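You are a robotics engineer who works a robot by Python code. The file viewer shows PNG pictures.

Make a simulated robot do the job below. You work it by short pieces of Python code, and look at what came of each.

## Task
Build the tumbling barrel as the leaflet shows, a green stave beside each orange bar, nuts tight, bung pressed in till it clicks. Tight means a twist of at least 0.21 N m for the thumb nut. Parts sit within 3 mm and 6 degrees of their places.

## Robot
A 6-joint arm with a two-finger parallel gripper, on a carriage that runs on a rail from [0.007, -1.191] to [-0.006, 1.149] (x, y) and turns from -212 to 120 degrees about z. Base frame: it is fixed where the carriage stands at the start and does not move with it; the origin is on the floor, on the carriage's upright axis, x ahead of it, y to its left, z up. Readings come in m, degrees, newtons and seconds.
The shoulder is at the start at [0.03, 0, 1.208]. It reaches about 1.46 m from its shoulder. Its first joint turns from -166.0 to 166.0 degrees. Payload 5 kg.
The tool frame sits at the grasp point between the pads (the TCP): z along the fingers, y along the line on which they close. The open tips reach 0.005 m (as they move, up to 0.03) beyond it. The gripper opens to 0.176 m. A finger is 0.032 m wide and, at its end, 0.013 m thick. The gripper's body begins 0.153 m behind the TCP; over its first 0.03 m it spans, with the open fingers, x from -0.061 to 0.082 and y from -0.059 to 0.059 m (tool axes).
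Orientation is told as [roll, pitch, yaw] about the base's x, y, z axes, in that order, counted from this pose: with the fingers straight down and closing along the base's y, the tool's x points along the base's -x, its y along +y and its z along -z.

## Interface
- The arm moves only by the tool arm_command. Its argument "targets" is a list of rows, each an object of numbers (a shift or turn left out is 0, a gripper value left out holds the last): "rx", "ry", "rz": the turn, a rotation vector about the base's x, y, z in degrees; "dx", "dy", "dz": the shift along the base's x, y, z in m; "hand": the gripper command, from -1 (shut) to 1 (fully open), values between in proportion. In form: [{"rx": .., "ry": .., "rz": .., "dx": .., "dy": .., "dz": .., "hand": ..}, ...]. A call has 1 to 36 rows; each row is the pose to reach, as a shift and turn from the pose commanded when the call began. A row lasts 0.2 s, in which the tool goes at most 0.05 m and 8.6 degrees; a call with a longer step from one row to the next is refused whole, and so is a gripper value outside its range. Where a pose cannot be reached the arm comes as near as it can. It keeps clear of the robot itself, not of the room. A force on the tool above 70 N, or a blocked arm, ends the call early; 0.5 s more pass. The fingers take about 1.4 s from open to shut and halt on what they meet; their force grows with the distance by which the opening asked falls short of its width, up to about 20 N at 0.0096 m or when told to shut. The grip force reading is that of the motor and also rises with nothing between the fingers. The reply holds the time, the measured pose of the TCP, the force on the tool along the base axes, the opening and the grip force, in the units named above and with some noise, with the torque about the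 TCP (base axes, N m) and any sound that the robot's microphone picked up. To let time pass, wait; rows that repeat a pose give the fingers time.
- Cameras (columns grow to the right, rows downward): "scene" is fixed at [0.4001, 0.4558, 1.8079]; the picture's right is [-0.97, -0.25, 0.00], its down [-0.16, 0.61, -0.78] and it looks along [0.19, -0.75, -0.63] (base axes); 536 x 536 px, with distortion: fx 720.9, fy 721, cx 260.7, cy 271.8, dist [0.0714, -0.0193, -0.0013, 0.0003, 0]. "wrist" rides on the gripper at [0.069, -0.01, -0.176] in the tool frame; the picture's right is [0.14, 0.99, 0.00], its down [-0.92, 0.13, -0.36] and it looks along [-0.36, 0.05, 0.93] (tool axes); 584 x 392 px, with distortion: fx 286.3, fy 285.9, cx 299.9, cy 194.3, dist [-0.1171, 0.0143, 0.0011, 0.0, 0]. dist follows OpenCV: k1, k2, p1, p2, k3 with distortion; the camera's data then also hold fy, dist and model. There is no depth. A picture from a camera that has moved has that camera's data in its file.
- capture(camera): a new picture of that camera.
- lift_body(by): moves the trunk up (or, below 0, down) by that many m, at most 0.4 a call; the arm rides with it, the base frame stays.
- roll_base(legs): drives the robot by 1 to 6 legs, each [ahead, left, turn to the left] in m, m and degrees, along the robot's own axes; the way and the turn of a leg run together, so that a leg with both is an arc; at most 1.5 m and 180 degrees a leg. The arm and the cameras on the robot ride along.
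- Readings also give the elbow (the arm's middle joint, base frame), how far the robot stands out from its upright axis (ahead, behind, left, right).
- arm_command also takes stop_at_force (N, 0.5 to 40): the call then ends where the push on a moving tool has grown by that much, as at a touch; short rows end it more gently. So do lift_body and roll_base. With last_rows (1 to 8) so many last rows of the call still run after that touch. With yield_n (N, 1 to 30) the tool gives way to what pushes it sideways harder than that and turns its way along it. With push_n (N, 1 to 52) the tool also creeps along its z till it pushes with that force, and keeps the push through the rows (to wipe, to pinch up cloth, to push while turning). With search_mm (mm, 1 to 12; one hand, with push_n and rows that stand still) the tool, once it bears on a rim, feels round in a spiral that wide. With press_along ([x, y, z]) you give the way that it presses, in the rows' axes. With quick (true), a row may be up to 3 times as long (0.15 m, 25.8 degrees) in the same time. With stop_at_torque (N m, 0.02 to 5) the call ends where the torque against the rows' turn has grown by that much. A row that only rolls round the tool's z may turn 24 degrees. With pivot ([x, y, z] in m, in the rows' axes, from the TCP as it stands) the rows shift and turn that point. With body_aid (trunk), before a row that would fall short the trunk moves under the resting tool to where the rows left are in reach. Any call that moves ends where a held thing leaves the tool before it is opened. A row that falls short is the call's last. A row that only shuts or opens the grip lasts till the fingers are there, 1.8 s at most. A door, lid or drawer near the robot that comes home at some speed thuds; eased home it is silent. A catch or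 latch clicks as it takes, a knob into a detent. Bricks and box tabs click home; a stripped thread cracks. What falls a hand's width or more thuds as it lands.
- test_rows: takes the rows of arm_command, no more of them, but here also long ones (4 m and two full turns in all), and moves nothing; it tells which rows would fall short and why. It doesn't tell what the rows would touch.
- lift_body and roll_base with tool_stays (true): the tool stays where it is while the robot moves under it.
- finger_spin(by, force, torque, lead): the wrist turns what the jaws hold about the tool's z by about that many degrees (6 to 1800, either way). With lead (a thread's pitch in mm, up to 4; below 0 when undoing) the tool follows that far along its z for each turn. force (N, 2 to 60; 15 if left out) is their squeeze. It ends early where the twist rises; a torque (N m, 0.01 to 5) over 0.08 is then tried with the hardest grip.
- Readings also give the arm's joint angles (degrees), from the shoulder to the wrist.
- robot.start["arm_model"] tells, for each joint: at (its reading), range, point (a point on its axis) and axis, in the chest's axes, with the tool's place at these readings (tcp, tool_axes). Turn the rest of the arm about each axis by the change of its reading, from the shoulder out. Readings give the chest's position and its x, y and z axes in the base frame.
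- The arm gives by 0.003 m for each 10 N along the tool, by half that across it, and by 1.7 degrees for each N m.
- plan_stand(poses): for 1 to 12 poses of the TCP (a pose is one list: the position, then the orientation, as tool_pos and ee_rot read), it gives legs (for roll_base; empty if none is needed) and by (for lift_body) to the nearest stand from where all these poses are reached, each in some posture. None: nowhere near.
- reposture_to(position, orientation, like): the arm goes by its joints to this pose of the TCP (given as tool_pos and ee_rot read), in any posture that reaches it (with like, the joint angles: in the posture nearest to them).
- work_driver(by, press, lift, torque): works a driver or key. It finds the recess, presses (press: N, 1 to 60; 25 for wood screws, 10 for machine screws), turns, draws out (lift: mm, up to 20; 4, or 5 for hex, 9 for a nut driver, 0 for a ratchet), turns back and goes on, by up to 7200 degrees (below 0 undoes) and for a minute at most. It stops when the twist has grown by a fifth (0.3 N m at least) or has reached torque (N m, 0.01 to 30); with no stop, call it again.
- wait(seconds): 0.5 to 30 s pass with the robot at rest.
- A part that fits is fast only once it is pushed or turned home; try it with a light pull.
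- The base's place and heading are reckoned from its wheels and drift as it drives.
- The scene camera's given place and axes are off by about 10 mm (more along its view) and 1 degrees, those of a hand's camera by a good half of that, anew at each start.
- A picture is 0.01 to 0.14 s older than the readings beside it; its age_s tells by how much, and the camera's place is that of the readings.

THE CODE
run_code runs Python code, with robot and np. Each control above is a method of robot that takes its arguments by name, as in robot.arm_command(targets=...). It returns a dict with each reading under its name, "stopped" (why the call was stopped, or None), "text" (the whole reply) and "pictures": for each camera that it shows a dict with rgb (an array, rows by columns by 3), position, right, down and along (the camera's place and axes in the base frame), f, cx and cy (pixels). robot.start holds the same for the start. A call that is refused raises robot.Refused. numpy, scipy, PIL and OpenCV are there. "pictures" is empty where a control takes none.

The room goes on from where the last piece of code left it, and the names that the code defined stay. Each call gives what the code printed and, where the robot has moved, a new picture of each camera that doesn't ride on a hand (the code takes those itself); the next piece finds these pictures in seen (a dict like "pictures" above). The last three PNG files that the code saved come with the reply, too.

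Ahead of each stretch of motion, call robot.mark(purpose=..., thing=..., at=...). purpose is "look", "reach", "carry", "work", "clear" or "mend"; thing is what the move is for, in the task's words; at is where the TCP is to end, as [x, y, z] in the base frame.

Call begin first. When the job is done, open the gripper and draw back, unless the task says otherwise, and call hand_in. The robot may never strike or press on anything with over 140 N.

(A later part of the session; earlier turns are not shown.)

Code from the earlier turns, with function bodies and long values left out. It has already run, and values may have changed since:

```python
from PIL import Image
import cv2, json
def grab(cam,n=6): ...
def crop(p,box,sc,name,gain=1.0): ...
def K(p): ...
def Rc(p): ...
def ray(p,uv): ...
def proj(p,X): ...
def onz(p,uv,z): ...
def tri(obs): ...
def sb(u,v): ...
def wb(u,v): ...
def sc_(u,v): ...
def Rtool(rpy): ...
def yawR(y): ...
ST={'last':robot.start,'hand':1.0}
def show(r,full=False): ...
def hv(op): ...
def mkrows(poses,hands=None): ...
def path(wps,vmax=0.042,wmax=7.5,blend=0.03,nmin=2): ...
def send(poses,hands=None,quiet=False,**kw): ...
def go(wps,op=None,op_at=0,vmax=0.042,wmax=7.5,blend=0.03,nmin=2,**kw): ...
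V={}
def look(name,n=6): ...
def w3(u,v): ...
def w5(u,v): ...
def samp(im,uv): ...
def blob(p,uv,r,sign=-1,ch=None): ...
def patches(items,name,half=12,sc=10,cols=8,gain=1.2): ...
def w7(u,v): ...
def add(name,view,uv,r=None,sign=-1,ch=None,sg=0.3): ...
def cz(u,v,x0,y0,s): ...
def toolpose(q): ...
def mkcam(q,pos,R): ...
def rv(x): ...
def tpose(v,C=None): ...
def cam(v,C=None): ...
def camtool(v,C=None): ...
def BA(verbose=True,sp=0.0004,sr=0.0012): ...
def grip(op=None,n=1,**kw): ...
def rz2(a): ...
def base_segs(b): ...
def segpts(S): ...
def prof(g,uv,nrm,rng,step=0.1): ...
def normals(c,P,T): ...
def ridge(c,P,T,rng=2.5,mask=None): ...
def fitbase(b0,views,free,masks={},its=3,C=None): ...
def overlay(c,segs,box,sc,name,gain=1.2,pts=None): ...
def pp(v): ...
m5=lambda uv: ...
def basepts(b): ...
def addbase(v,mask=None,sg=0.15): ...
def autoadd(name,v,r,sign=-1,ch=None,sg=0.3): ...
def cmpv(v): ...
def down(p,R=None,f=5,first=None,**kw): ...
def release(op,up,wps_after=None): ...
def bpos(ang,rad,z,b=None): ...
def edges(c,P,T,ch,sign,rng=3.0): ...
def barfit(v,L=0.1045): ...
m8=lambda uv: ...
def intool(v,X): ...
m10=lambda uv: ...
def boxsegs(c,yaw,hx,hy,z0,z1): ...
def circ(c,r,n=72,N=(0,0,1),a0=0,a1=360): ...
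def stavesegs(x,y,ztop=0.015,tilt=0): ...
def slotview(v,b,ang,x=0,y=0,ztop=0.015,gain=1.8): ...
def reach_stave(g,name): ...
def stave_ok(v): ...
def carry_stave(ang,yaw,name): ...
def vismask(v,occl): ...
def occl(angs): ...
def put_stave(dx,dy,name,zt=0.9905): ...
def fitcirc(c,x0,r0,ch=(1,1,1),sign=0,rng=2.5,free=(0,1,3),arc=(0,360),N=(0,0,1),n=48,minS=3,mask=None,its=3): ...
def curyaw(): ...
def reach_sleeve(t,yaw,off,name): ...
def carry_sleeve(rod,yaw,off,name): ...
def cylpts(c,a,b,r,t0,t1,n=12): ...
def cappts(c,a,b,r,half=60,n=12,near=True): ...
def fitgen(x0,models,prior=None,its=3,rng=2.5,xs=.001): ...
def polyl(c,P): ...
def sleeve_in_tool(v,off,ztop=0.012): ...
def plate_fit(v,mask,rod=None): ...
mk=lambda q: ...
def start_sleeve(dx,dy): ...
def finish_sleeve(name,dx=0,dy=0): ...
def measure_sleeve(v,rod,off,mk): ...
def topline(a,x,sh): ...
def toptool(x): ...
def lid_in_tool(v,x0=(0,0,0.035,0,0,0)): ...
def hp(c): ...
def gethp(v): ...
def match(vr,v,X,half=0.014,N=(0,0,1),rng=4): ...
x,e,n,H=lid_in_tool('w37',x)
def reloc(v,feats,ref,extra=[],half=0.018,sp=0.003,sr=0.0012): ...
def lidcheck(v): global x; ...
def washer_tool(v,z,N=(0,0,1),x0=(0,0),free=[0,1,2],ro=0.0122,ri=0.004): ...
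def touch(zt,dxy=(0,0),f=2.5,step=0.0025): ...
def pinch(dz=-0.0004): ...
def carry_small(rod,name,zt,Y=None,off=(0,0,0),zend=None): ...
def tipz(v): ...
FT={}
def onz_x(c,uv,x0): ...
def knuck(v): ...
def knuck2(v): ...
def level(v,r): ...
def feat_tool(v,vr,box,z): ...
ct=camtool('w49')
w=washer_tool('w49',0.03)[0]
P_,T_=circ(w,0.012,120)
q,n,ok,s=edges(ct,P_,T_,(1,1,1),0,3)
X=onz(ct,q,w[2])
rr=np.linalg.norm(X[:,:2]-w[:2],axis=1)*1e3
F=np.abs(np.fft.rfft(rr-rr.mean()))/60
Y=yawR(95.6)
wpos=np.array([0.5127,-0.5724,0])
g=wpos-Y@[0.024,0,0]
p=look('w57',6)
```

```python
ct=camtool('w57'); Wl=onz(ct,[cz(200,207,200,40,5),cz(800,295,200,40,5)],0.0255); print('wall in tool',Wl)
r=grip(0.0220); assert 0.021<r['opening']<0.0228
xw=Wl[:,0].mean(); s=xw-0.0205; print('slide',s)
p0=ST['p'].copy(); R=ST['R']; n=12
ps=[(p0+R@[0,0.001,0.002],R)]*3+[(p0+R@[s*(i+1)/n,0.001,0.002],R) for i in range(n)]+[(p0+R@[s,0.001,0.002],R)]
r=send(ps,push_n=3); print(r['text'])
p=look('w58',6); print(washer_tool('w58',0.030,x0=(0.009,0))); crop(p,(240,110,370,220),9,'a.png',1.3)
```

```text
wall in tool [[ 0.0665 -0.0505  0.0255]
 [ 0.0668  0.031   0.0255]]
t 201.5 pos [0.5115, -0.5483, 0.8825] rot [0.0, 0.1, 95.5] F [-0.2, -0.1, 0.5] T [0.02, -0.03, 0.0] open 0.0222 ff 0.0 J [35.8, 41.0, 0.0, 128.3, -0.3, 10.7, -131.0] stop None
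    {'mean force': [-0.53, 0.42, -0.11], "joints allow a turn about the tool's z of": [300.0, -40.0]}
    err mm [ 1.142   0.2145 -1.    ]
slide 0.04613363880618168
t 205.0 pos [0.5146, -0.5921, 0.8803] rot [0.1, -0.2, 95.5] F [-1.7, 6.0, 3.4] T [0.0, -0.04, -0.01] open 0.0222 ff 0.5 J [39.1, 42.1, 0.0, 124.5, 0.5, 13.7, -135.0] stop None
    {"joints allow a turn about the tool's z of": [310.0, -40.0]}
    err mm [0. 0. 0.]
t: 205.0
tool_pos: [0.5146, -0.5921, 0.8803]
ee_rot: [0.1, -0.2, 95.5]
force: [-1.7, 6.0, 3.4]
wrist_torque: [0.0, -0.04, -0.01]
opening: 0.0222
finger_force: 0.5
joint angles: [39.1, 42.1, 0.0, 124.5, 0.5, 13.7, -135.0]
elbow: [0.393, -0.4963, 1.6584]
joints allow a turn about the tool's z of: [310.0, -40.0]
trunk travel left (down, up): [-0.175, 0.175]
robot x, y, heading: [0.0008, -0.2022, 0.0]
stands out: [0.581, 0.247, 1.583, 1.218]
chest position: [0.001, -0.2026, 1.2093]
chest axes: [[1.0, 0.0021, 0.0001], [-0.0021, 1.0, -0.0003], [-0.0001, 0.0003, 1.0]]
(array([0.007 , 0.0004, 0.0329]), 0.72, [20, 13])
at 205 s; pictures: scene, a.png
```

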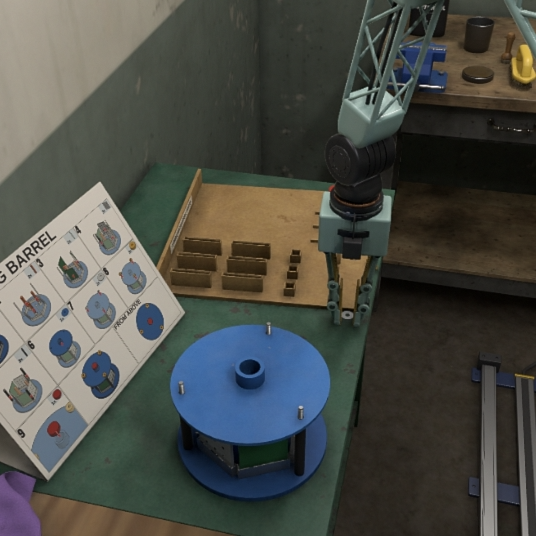

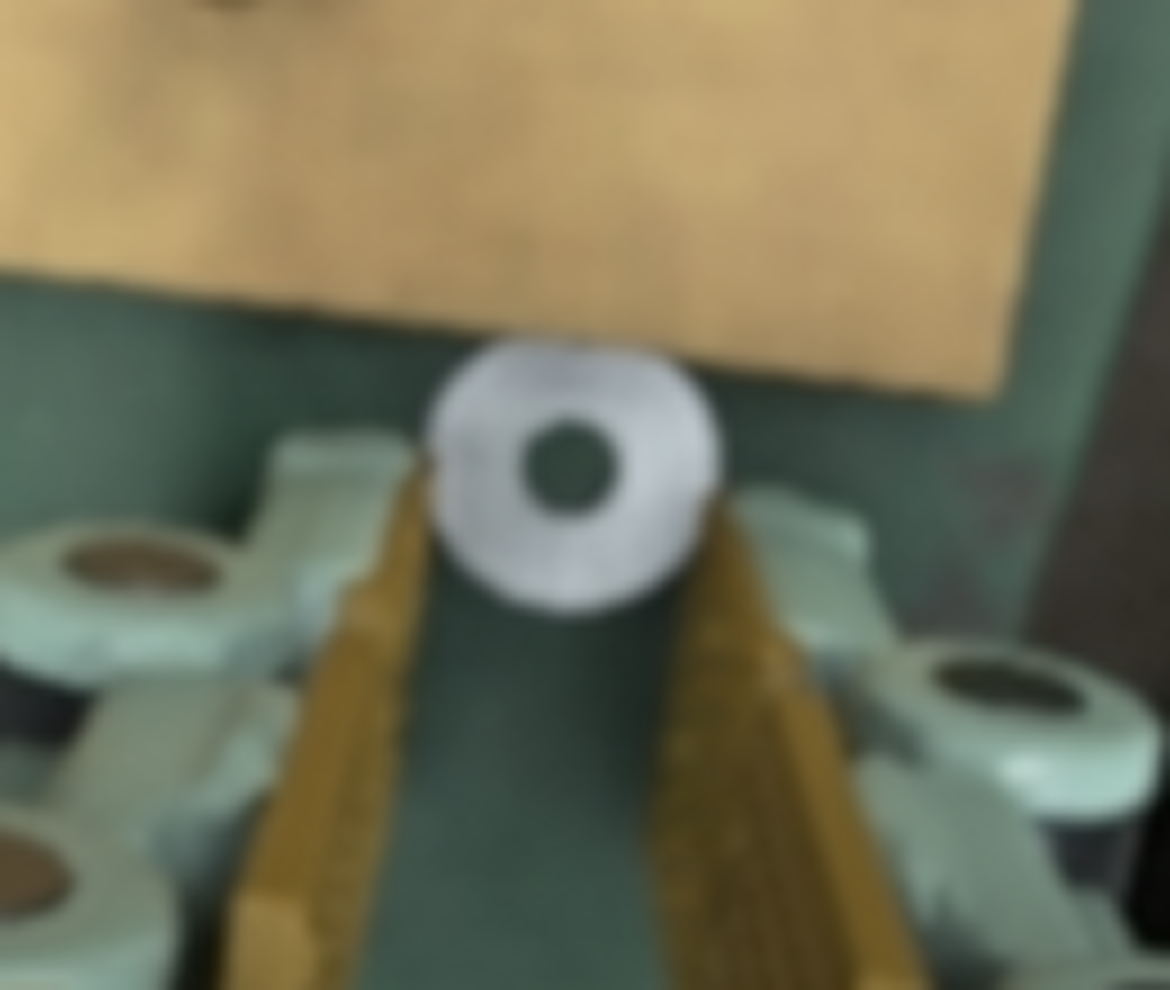

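```python
import inspect
v=look('w59',8); crop(v,(0,0,584,392),2,'a.png',1.2)
crop(v,(220,130,400,290),6,'b.png',1.3)
s=grab('scene',8); V['S59']=s; crop(s,(0,0,536,536),2,'c.png',1.1)
print(ST['last']['text'])
```

```text
t: 205.0
tool_pos: [0.5146, -0.5921, 0.8803]
ee_rot: [0.1, -0.2, 95.5]
force: [-1.7, 6.0, 3.4]
wrist_torque: [0.0, -0.04, -0.01]
opening: 0.0222
finger_force: 0.5
joint angles: [39.1, 42.1, 0.0, 124.5, 0.5, 13.7, -135.0]
elbow: [0.393, -0.4963, 1.6584]
joints allow a turn about the tool's z of: [310.0, -40.0]
trunk travel left (down, up): [-0.175, 0.175]
robot x, y, heading: [0.0008, -0.2022, 0.0]
stands out: [0.581, 0.247, 1.583, 1.218]
chest position: [0.001, -0.2026, 1.2093]
chest axes: [[1.0, 0.0021, 0.0001], [-0.0021, 1.0, -0.0003], [-0.0001, 0.0003, 1.0]]
at 205 s; pictures: a.png, b.png, c.png
```

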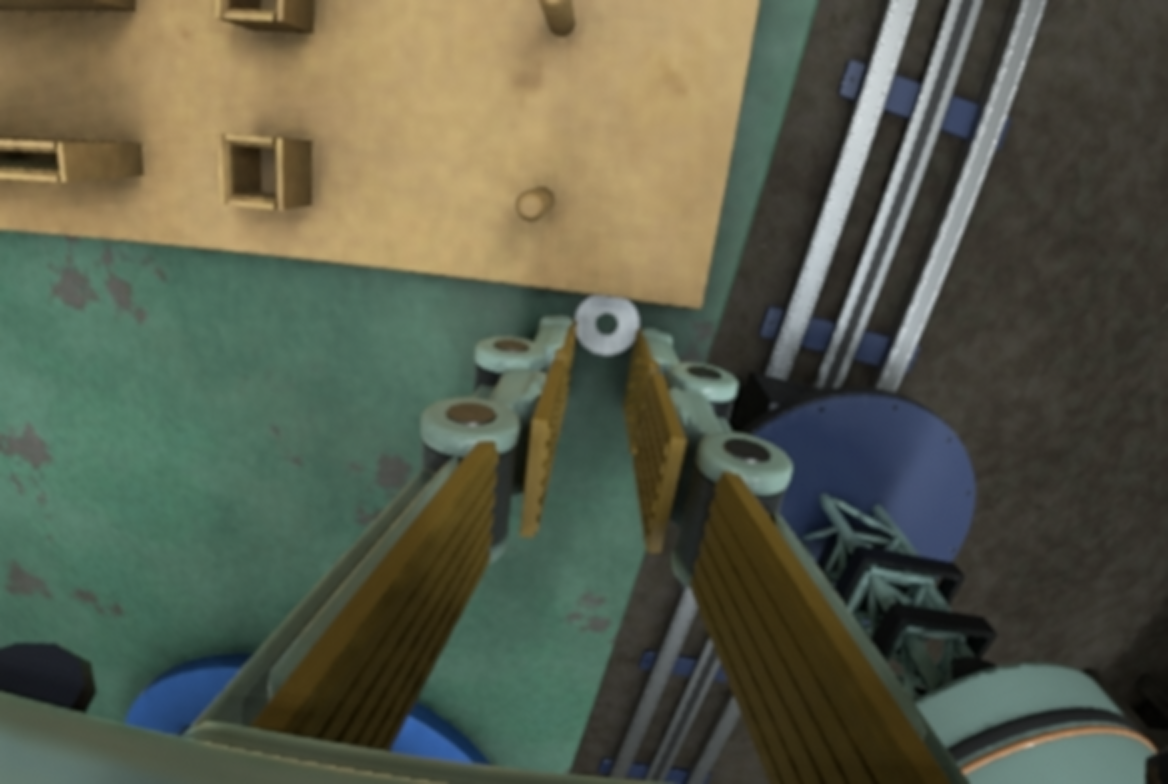

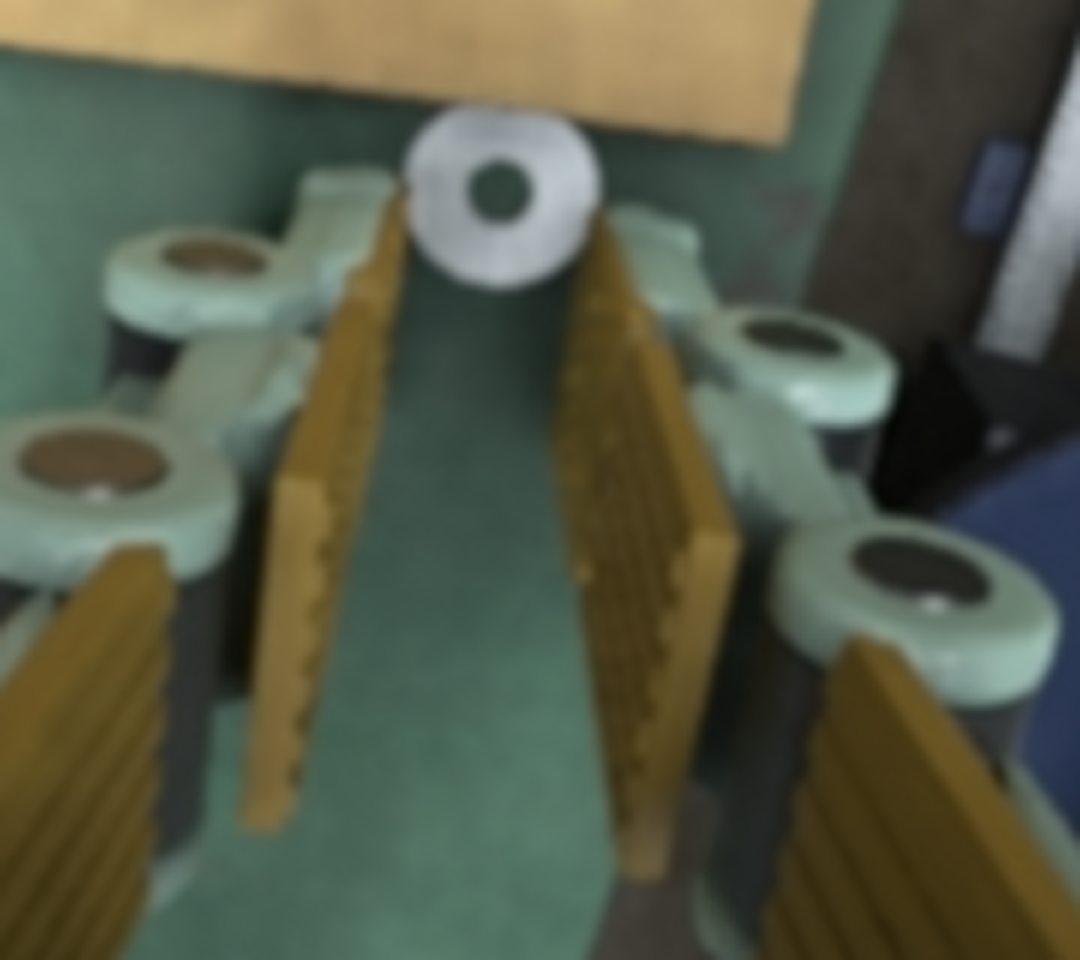

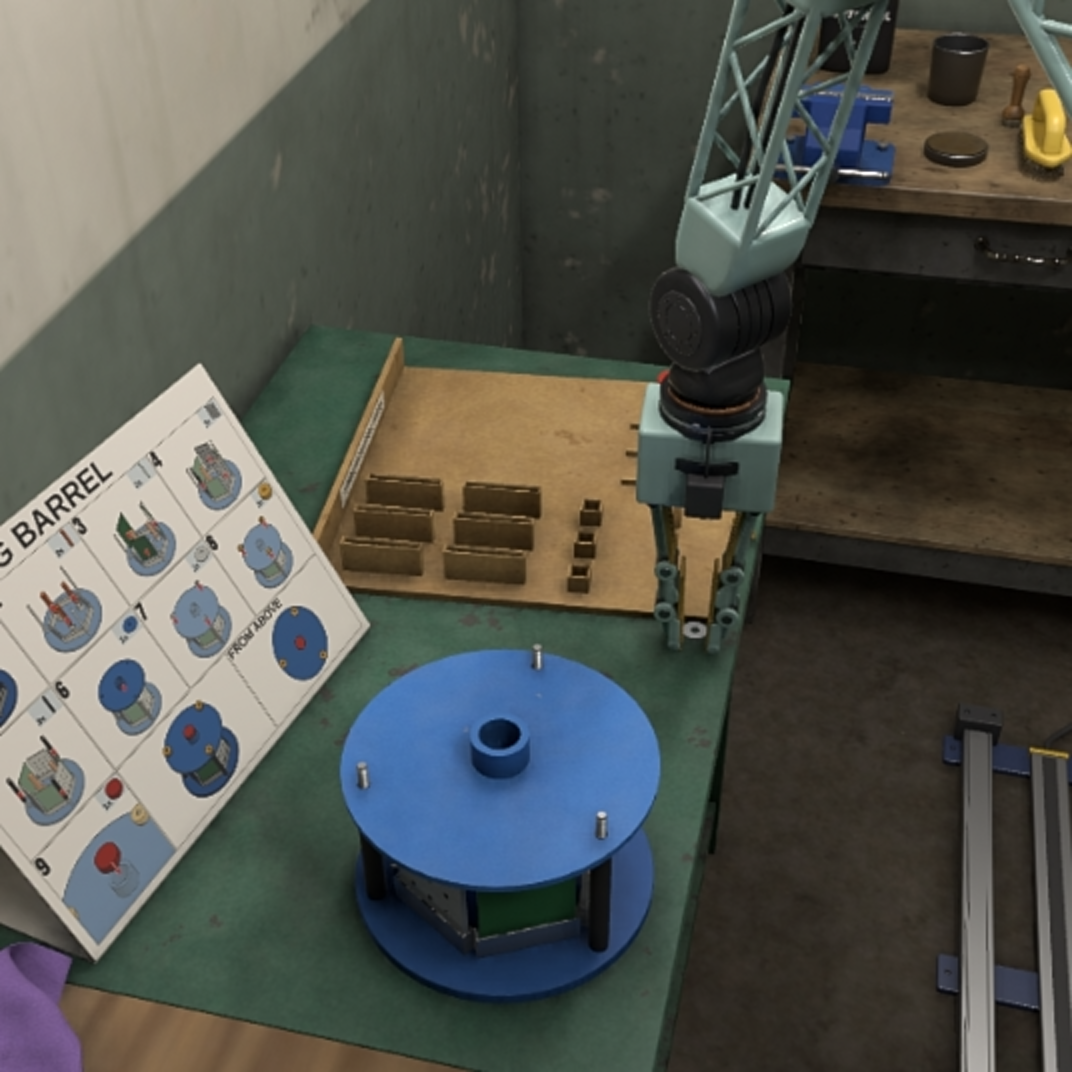

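```python
for k in V:
    if k.startswith('w') and k[1:].isdigit() and int(k[1:])>=44: print(k,V[k]['tp'],V[k]['op'])
def sheet(keys,box,sc,name,gain=1.4,cols=3):
    ims=[]
    for k in keys:
        x0,y0,x1,y1=box; c=cv2.resize(V[k]['f32'][y0:y1,x0:x1]*gain,None,fx=sc,fy=sc,interpolation=cv2.INTER_CUBIC); c=np.ascontiguousarray(np.clip(c,0,255).astype(np.uint8))
        cv2.putText(c,k+' %.4f'%V[k].get('op',0),(5,20),0,0.7,(255,255,255),2); ims.append(c)
    while len(ims)%cols: ims.append(np.zeros_like(ims[0]))
    Image.fromarray(np.vstack([np.hstack(ims[i:i+cols]) for i in range(0,len(ims),cols)])).save(name)
ks=[k for k in V if k.startswith('w') and k[1:].isdigit() and int(k[1:])>=46]
sheet(ks[:6],(230,140,380,290),4,'a.png'); sheet(ks[6:12],(230,140,380,290),4,'b.png')
```

```text
w45 [ 0.5126 -0.5745  0.88  ] 0.0297
w46 [ 0.5127 -0.571   0.883 ] 0.0297
w47 [ 0.5111 -0.5704  0.8803] 0.0224
w48 [ 0.5105 -0.5703  0.883 ] 0.0204
w49 [ 0.5111 -0.5717  0.878 ] 0.0308
w50 [ 0.5123 -0.5721  0.8798] 0.0214
w51 [ 0.513  -0.5723  0.8799] 0.0286
w52 [ 0.5129 -0.5723  0.8797] 0.0243
w53 [ 0.5136 -0.572   0.8801] 0.0207
w54 [ 0.5136 -0.5722  0.8821] 0.0228
w55 [ 0.5125 -0.5715  0.8786] 0.0234
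w56 [ 0.5122 -0.5712  0.9016] 0.023
w57 [ 0.5114 -0.5481  0.8825] 0.0231
w58 [ 0.5146 -0.5921  0.8803] 0.0222
w59 [ 0.5146 -0.5921  0.8803] 0.0222
at 205 s; pictures: a.png, b.png
```

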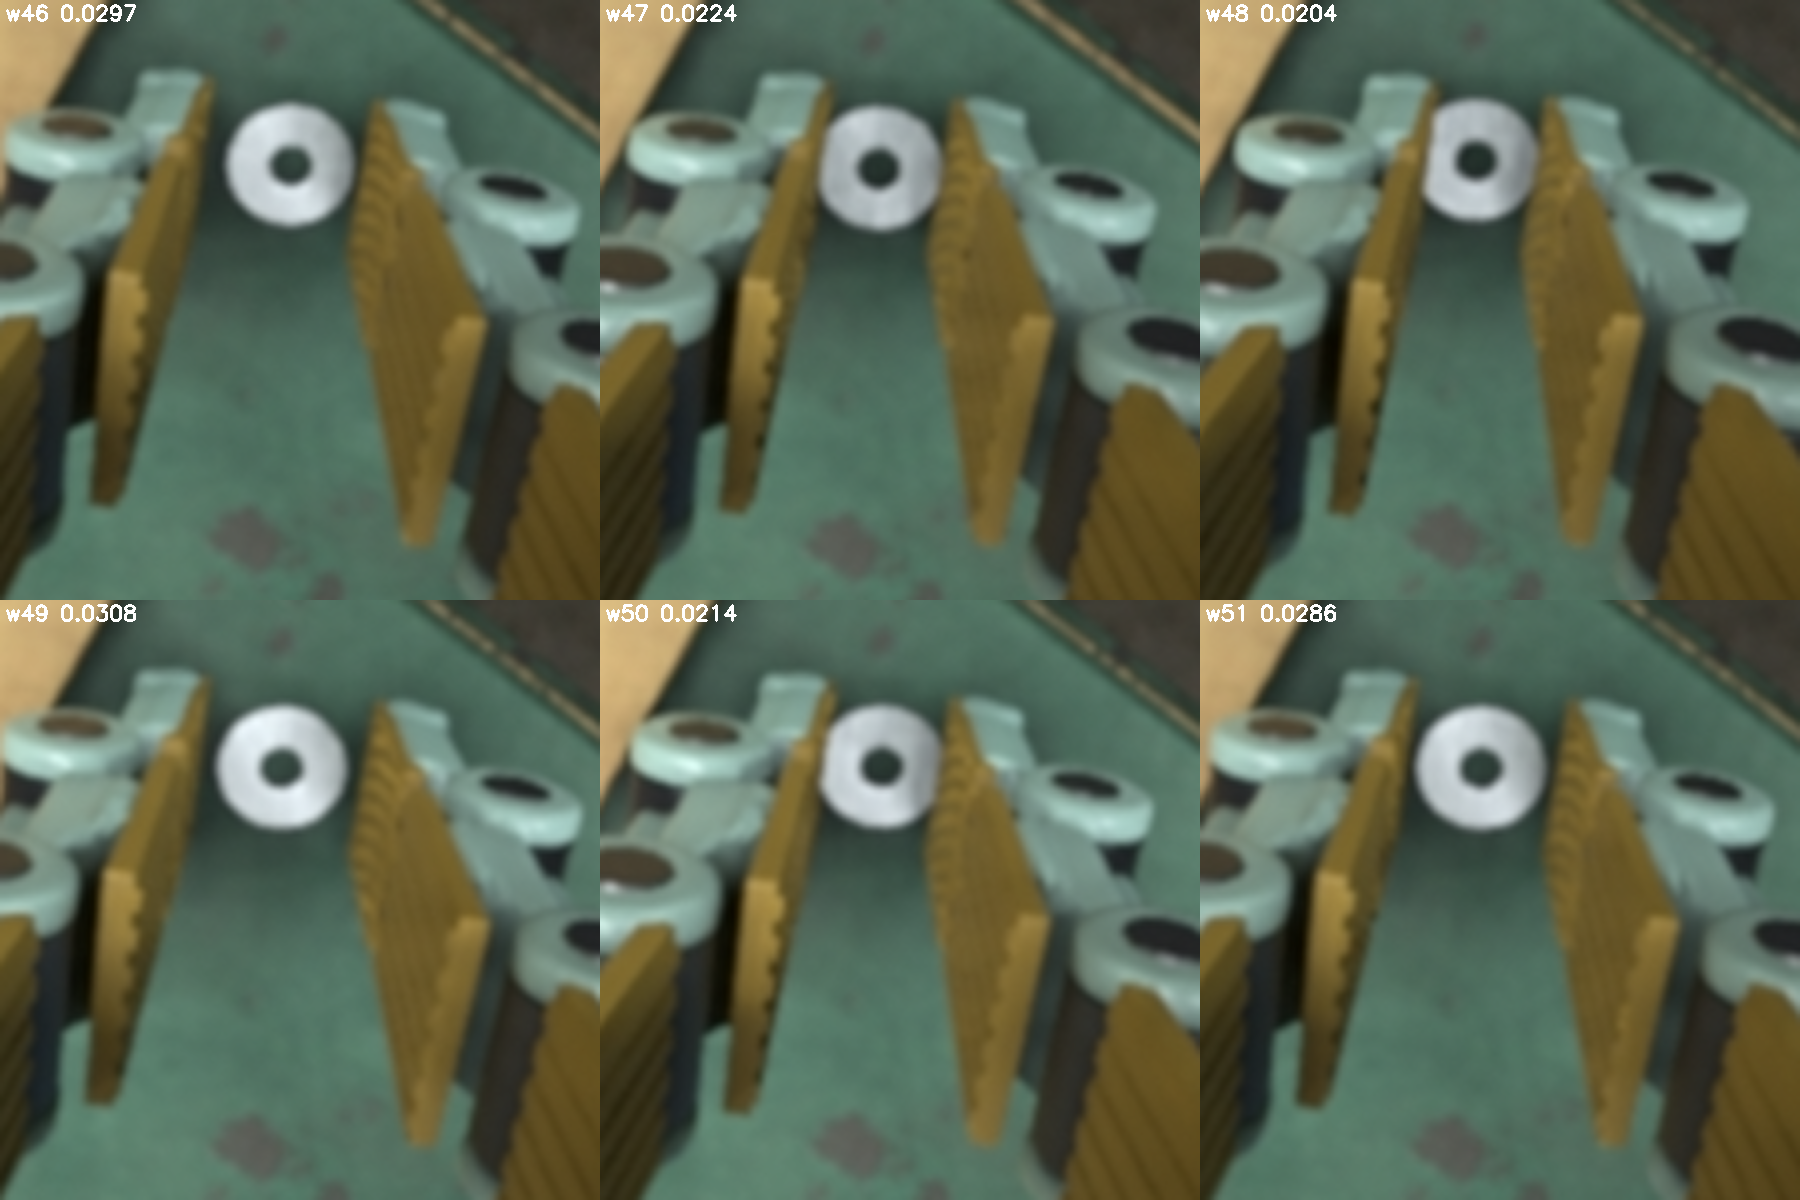

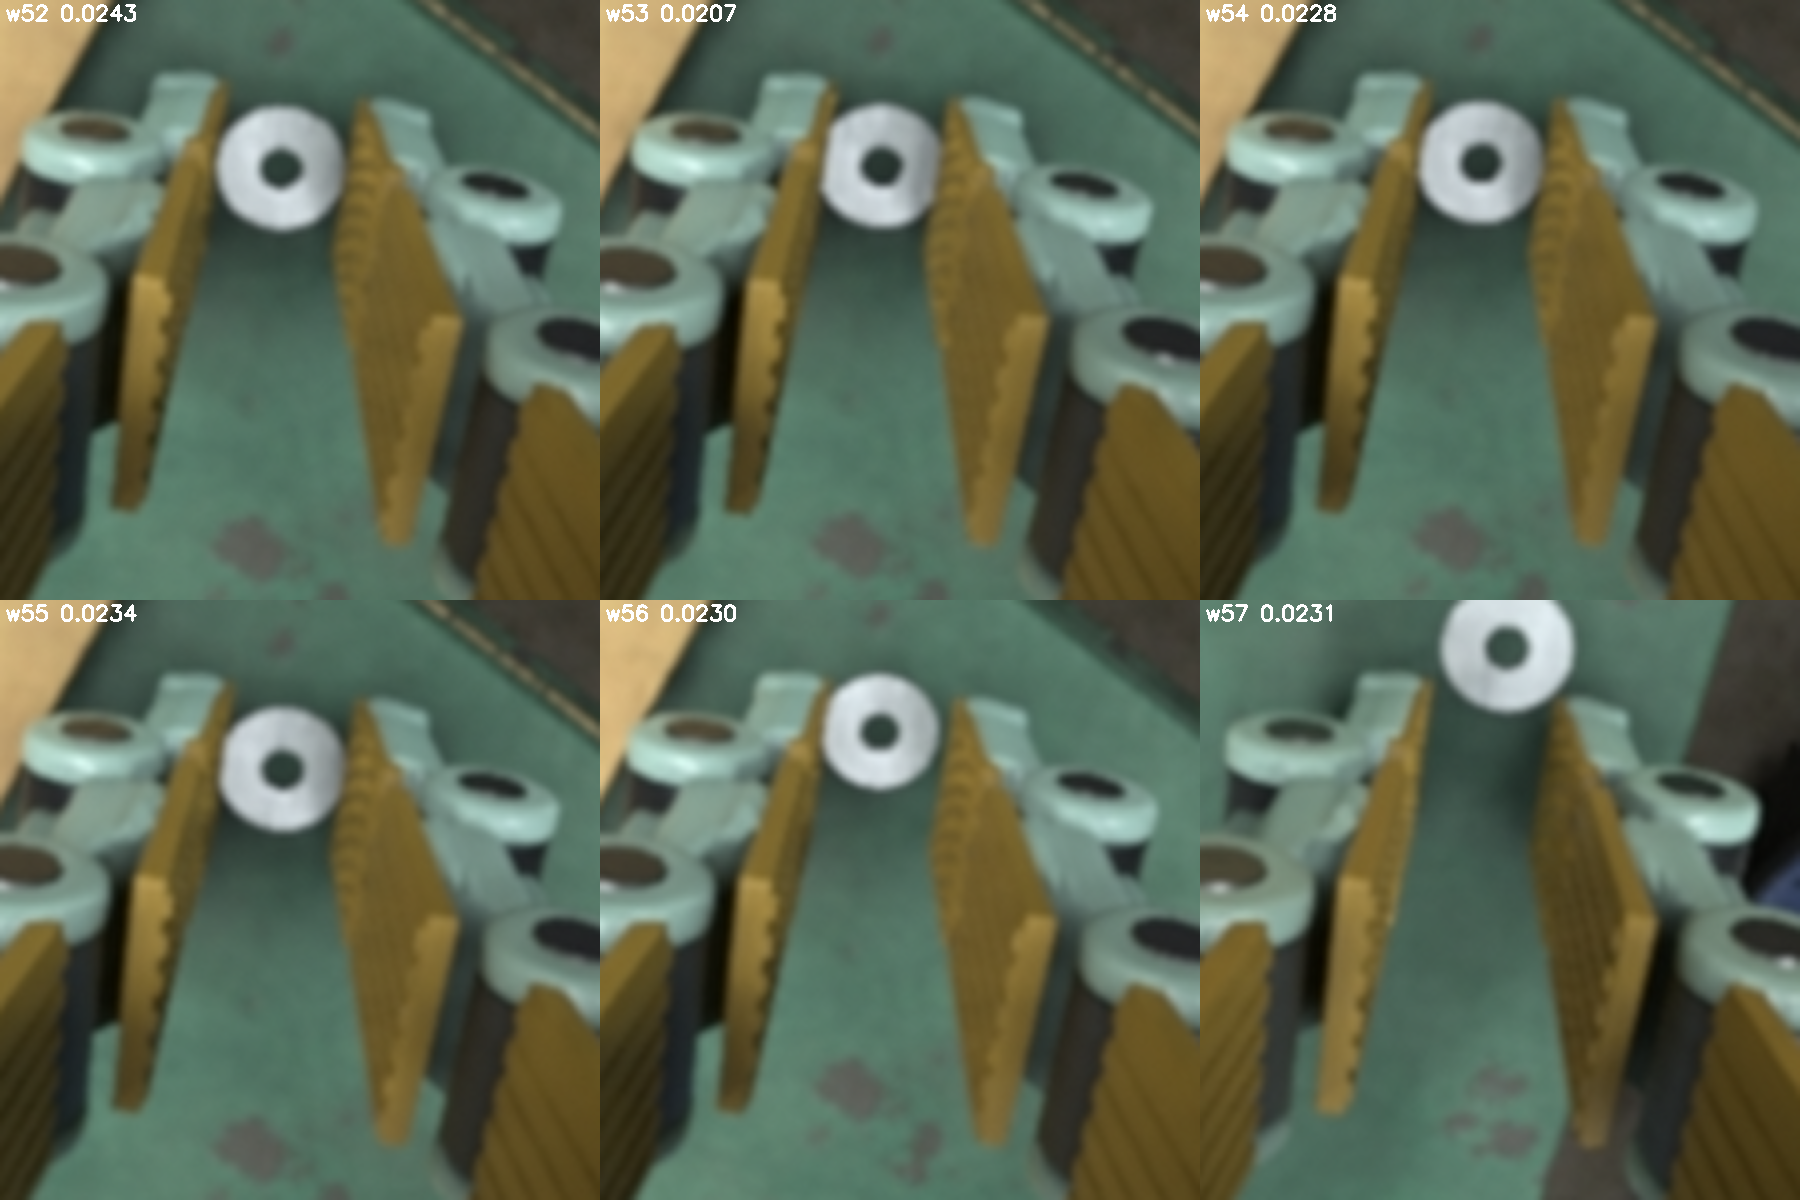

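```python
v=V['w59']; ct=camtool(v)
x,e,n=washer_tool(v,0.031,x0=(0.016,0),free=[0,1]); print('washer',x,e,n)
x,e,n=washer_tool(v,0.031,x0=(0.016,0)); print('washer free',x,e,n)
for k in ['w52','w53','w54','w55','w47','w49','w50','w51']:
    x,e,n=washer_tool(V[k],0.031,x0=(0.0,0)); print(k,np.round(x*1000,2),round(e,2),n)
# tray edge (top, tool z=0.0225)
uv=np.array([[220+0/6,130+46/6],[220+400/6,130+100/6],[220+780/6,130+147/6]])
print('tray edge',onz(ct,uv,0.0225))
print('tip corners',onz(ct,np.array([[220+405/6,130+185/6],[220+600/6,130+208/6]]),0.0325))
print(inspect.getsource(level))
overlay(ct,[circ(np.array([0.0165,0,0.031]),0.012,48,(0,0,1))]+[[np.array([a,s*0.0111,z]) for a,z in [(0.016,-0.0325),(0.016,0.0325),(-0.016,0.0325),(-0.016,-0.0325),(0.016,-0.0325)]] for s in (1,-1)],(240,135,360,285),7,'a.png',1.4)
```

```text
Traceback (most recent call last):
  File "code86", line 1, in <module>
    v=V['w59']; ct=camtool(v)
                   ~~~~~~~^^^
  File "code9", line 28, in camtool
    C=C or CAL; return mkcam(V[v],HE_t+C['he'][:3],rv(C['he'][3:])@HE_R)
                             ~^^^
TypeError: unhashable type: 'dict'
at 205 s; pictures: none, as the robot has not moved
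```

```python
v='w59'; ct=camtool(v)
x,e,n=washer_tool(v,0.031,x0=(0.016,0),free=[0,1]); print('washer',x,e,n)
x,e,n=washer_tool(v,0.031,x0=(0.016,0)); print('washer free',x,e,n)
for k in ['w52','w53','w54','w55','w47','w49','w50','w51']:
    x,e,n=washer_tool(k,0.031,x0=(0.0,0)); print(k,np.round(x*1000,2),round(e,2),n)
uv=np.array([[220+0/6,130+46/6],[220+400/6,130+100/6],[220+780/6,130+147/6]])-0.42
print('tray edge',onz(ct,uv,0.0225))
print('tip corners',onz(ct,np.array([[220+405/6,130+185/6],[220+600/6,130+208/6]])-0.42,0.0325))
overlay(ct,[circ(np.array([0.0165,0,0.031]),0.012,48,(0,0,1))]+[[np.array([a,s*0.0111,z]) for a,z in [(0.016,-0.0325),(0.016,0.0325),(-0.016,0.0325),(-0.016,-0.0325),(0.016,-0.0325)]] for s in (1,-1)],(240,135,360,285),7,'a.png',1.4)
```

```text
washer [ 0.0158 -0.0002  0.031 ] 0.09 [44, 24]
washer free [ 0.0154 -0.0002  0.0324] 0.17 [43, 24]
w52 [ 0.12 -0.33 30.11] 0.1 [48, 24]
w53 [-0.56 -0.17 33.29] 0.2 [47, 24]
w54 [-0.3  -0.31 34.55] 0.2 [48, 24]
w55 [-0.41  0.01 30.99] 0.2 [48, 24]
w47 [-0.42 -0.65 31.4 ] 0.2 [48, 24]
w49 [ 0.47 -0.23 29.41] 0.1 [48, 24]
w50 [-0.57 -0.12 33.02] 0.2 [47, 24]
w51 [ 0.43 -0.34 29.32] 0.1 [48, 24]
tray edge [[ 0.0273 -0.0609  0.0225]
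 [ 0.0274 -0.0138  0.0225]
 [ 0.0284  0.0312  0.0225]]
tip corners [[ 0.0146 -0.012   0.0325]
 [ 0.0152  0.0125  0.0325]]
code13:43: RuntimeWarning: invalid value encountered in cast
  cv2.polylines(im,[np.round(uv*16).astype(np.int32)],False,(255,0,255),1,cv2.LINE_AA,4)
at 205 s; pictures: a.png
```

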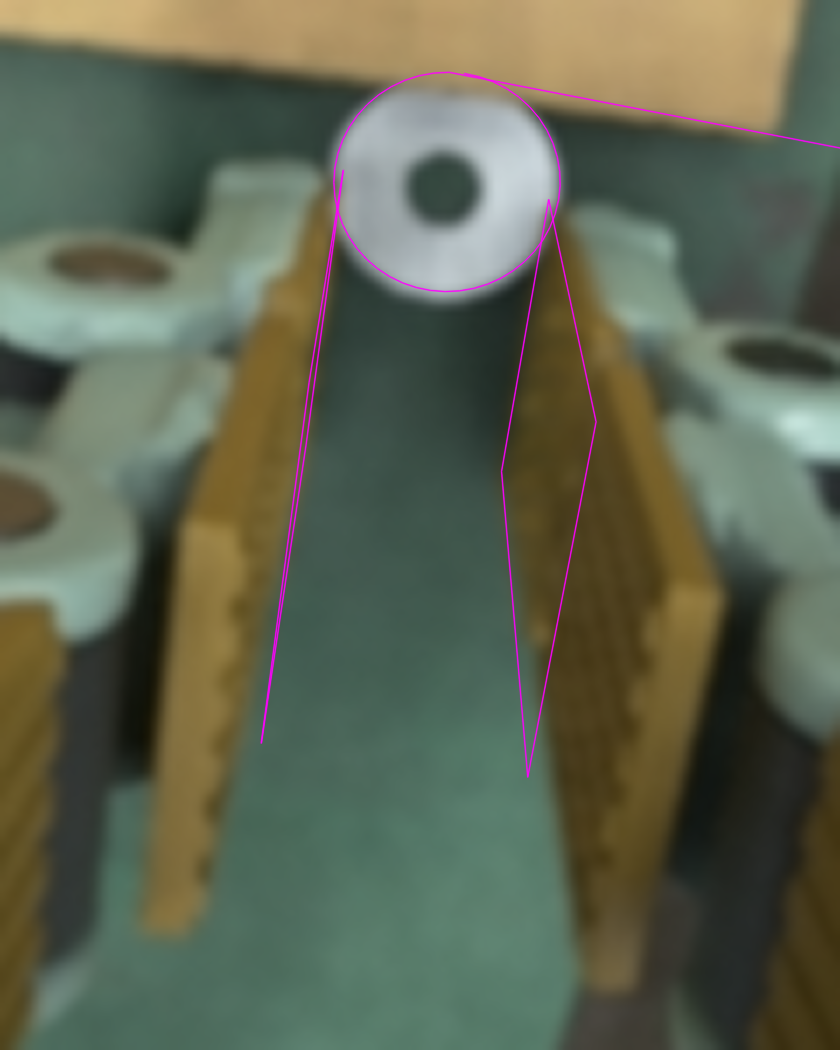

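```python
robot.mark(purpose='mend',thing='washer',at=[0.5144,-0.590,0.884])
R=ST['R']; p0=ST['p'].copy(); ex=R@np.array([1.,0,0])
ps=[(p0-ex*0.001+[0,0,0.0003],R),(p0-ex*0.002+[0,0,0.001],R),(p0-ex*0.0025+[0,0,0.002],R),(p0-ex*0.0025+[0,0,0.0035],R),(p0-ex*0.0025+[0,0,0.005],R)]
r=send(ps); look('w60',8); print(washer_tool('w60',0.031,x0=(0.016,0)))
sheet(['w59','w60'],(240,125,360,245),7,'a.png',cols=2)
```

```text
t 206.4 pos [0.5138, -0.5911, 0.8846] rot [0.0, 0.1, 95.4] F [0.4, -0.6, 0.2] T [-0.05, -0.04, 0.04] open 0.0222 ff 0.0 J [38.9, 41.6, 0.0, 124.8, -0.2, 13.5, -134.1] stop None
    {"joints allow a turn about the tool's z of": [310.0, -40.0]}
    err mm [-0.556  -1.4881 -0.7   ]
(array([ 0.0163, -0.0001,  0.0357]), 0.11, [44, 24])
at 206 s; pictures: scene, a.png
```

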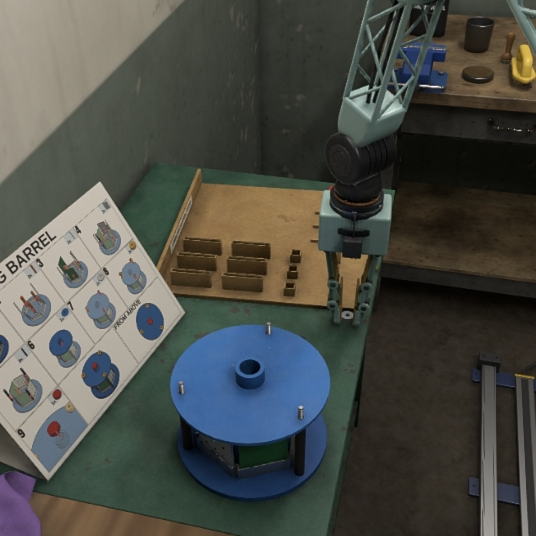

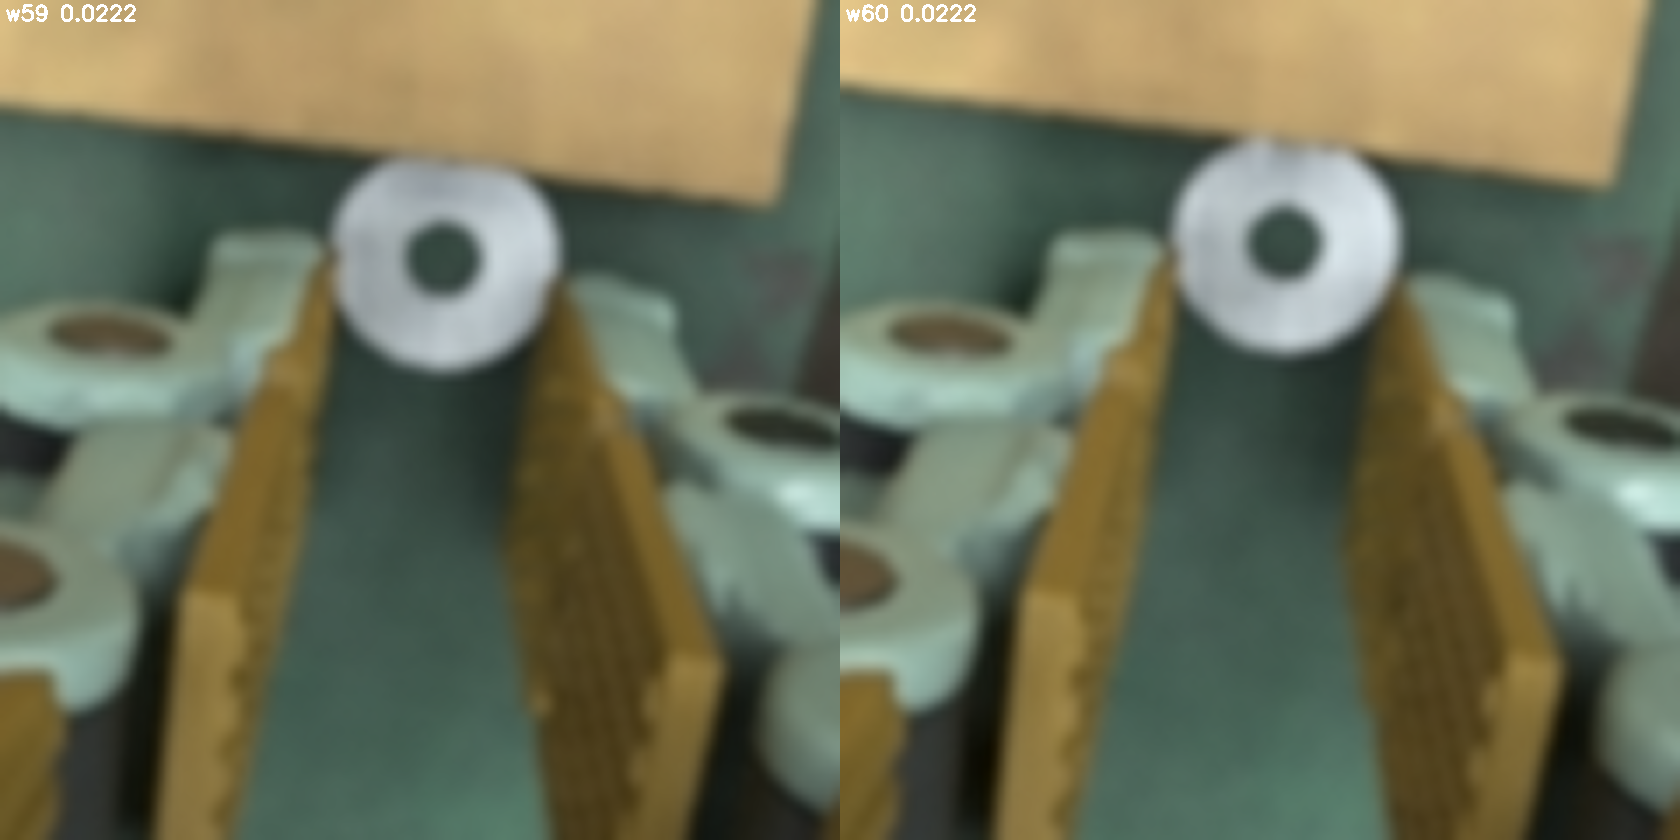

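```python
robot.mark(purpose='reach',thing='washer',at=[0.5147,-0.6003,0.879])
R=ST['R']; p0=ST['p'].copy(); ex=R@np.array([1.,0,0])
pm=np.array(ST['last']['tool_pos']); tgt=pm+ex*0.0090; tgt[2]=0.8815
ps=[(p0+(tgt-p0)*np.array([a,a,b]),R) for a,b in [(0.3,0),(0.7,0.2),(1,0.6),(1,1)]]
r=send(ps,[hv(0.029)]*4); look('w61',6); print(washer_tool('w61',0.033,x0=(0.008,0),free=[0,1]))
r=send([(ST['p'],R)]*5,push_n=16); look('w62',6); print(washer_tool('w62',0.030,x0=(0.008,0),free=[0,1]))
sheet(['w61','w62'],(240,125,360,245),7,'a.png',cols=2)
```

```text
t 207.4 pos [0.5145, -0.6025, 0.8801] rot [0.0, 0.0, 95.4] F [0.5, 0.2, -0.6] T [-0.01, -0.02, 0.03] open 0.0288 ff 0.1 J [39.6, 42.2, 0.0, 123.8, -0.1, 14.0, -135.0] stop None
    {"joints allow a turn about the tool's z of": [310.0, -40.0]}
    err mm [-0.1782 -2.443  -1.4   ]
(array([ 0.0052, -0.    ,  0.033 ]), 0.2, [45, 24])
t 208.6 pos [0.5149, -0.6015, 0.8794] rot [0.0, 0.0, 95.4] F [-0.6, 1.1, 16.6] T [0.06, 0.06, -0.01] open 0.0288 ff 0.1 J [39.6, 42.4, 0.0, 123.7, -0.1, 13.9, -134.9] stop None
    {'mean force': [-0.34, 0.72, 13.43], "joints allow a turn about the tool's z of": [310.0, -40.0]}
    err mm [0. 0. 0.]
(array([0.0059, 0.    , 0.03  ]), 0.11, [45, 24])
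at 209 s; pictures: scene, a.png
```

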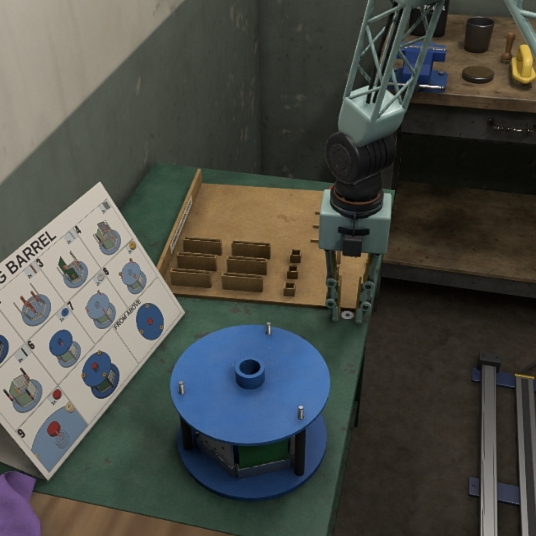

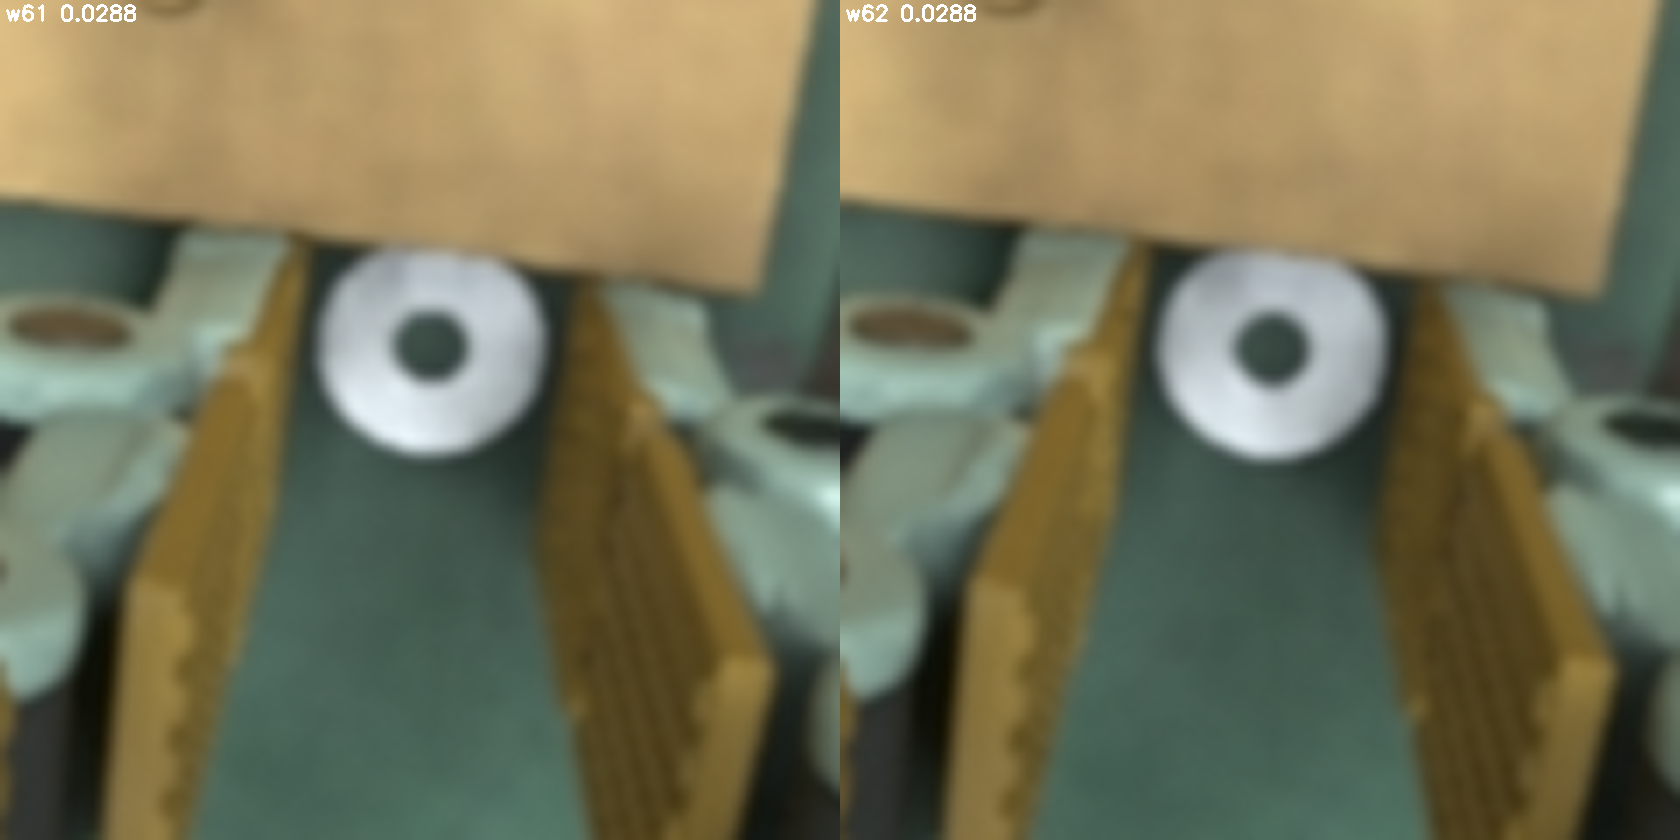

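```python
r=grip(0.0229); look('w63',8); print(washer_tool('w63',0.030,x0=(0.006,0),free=[0,1]))
sheet(['w62','w63'],(240,125,360,245),7,'a.png',cols=2)
```

```text
t 209.4 pos [0.515, -0.6015, 0.8791] rot [0.0, 0.0, 95.5] F [-0.6, 0.8, 15.7] T [0.01, 0.03, -0.01] open 0.0243 ff 3.1 J [39.6, 42.4, 0.0, 123.7, 0.0, 13.9, -135.0] stop None
    {'mean force': [-0.7, 0.67, 16.03], "joints allow a turn about the tool's z of": [310.0, -40.0]}
    err mm [ 0.1  0.  -0.3]
(array([0.0058, 0.    , 0.03  ]), 0.11, [43, 24])
at 209 s; pictures: scene, a.png
```

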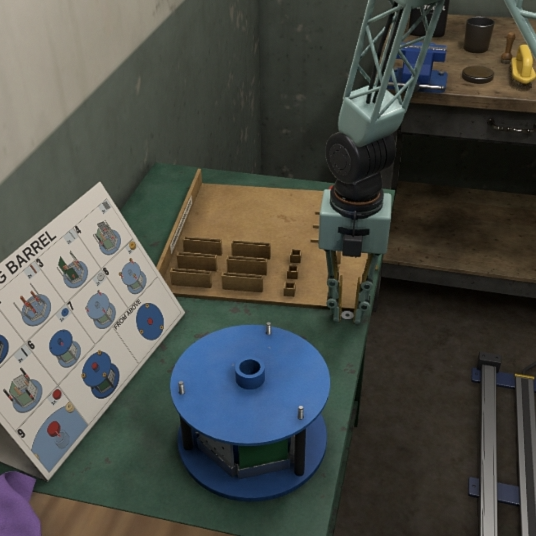

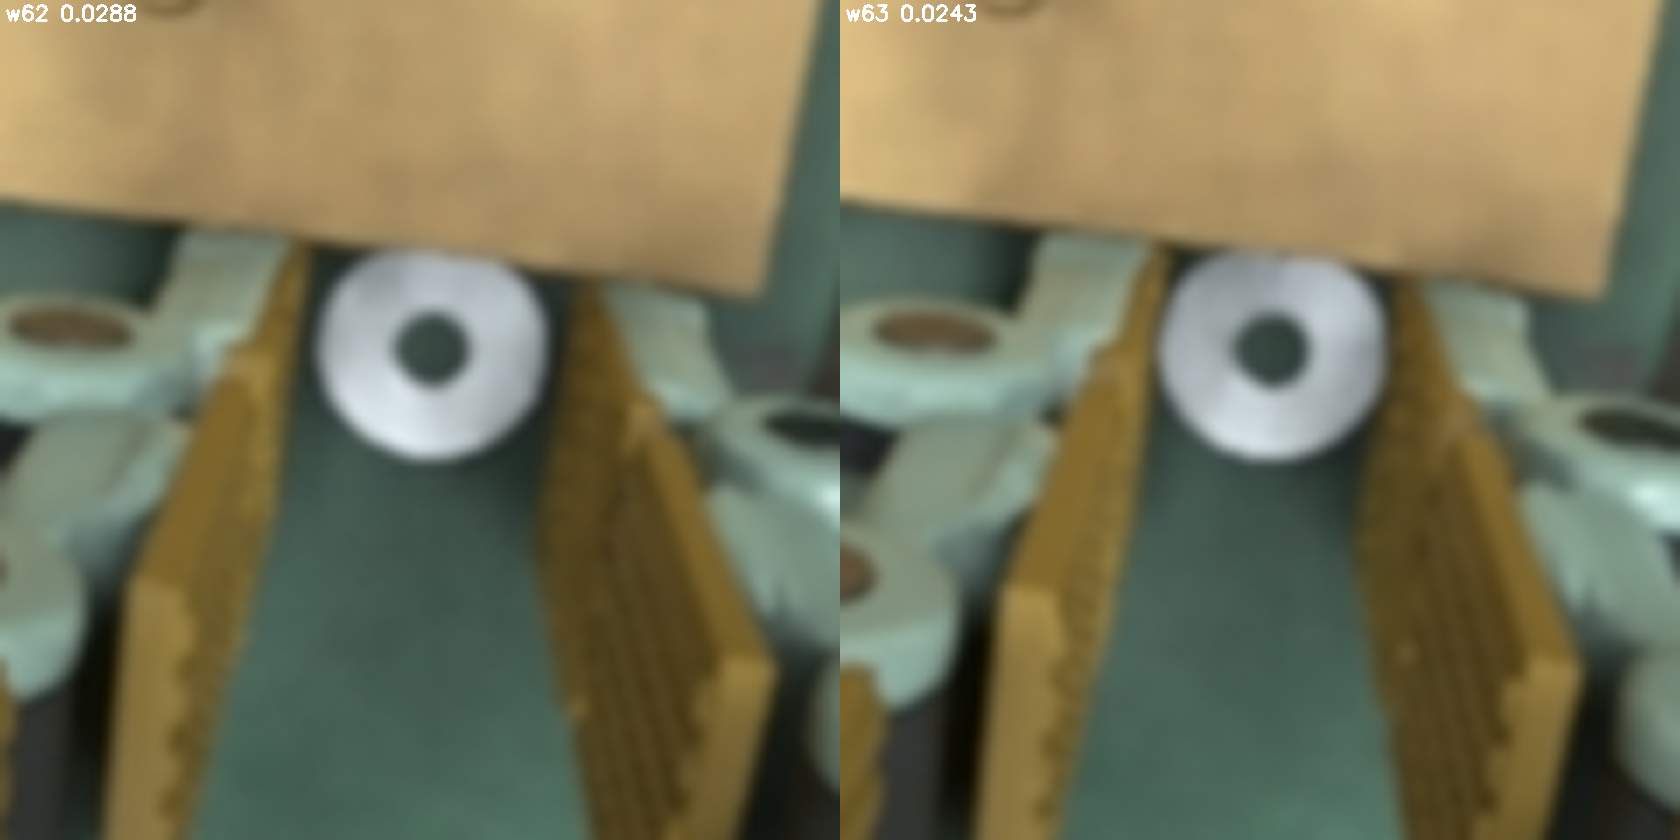

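```python
robot.mark(purpose='carry',thing='washer',at=[0.515,-0.6015,0.884])
R=ST['R']; p0=ST['p'].copy()
r=send([(p0+[0,0,0.0005*(i+1)],R) for i in range(9)]); look('w64',8); print(washer_tool('w64',0.030,x0=(0.006,0),free=[0,1]))
sheet(['w63','w64'],(240,125,360,245),7,'a.png',cols=2)
```

```text
t 211.4 pos [0.5146, -0.6016, 0.8792] rot [0.0, 0.0, 95.5] F [-0.8, 0.5, 1.9] T [0.02, 0.04, 0.04] open 0.024 ff 1.5 J [39.6, 42.4, 0.0, 123.8, -0.1, 13.8, -135.0] stop None
    {"joints allow a turn about the tool's z of": [310.0, -40.0]}
    err mm [-0.3 -0.1 -4.7]
(array([ 0.0058, -0.0003,  0.03  ]), 0.09, [44, 24])
at 211 s; pictures: scene, a.png
```

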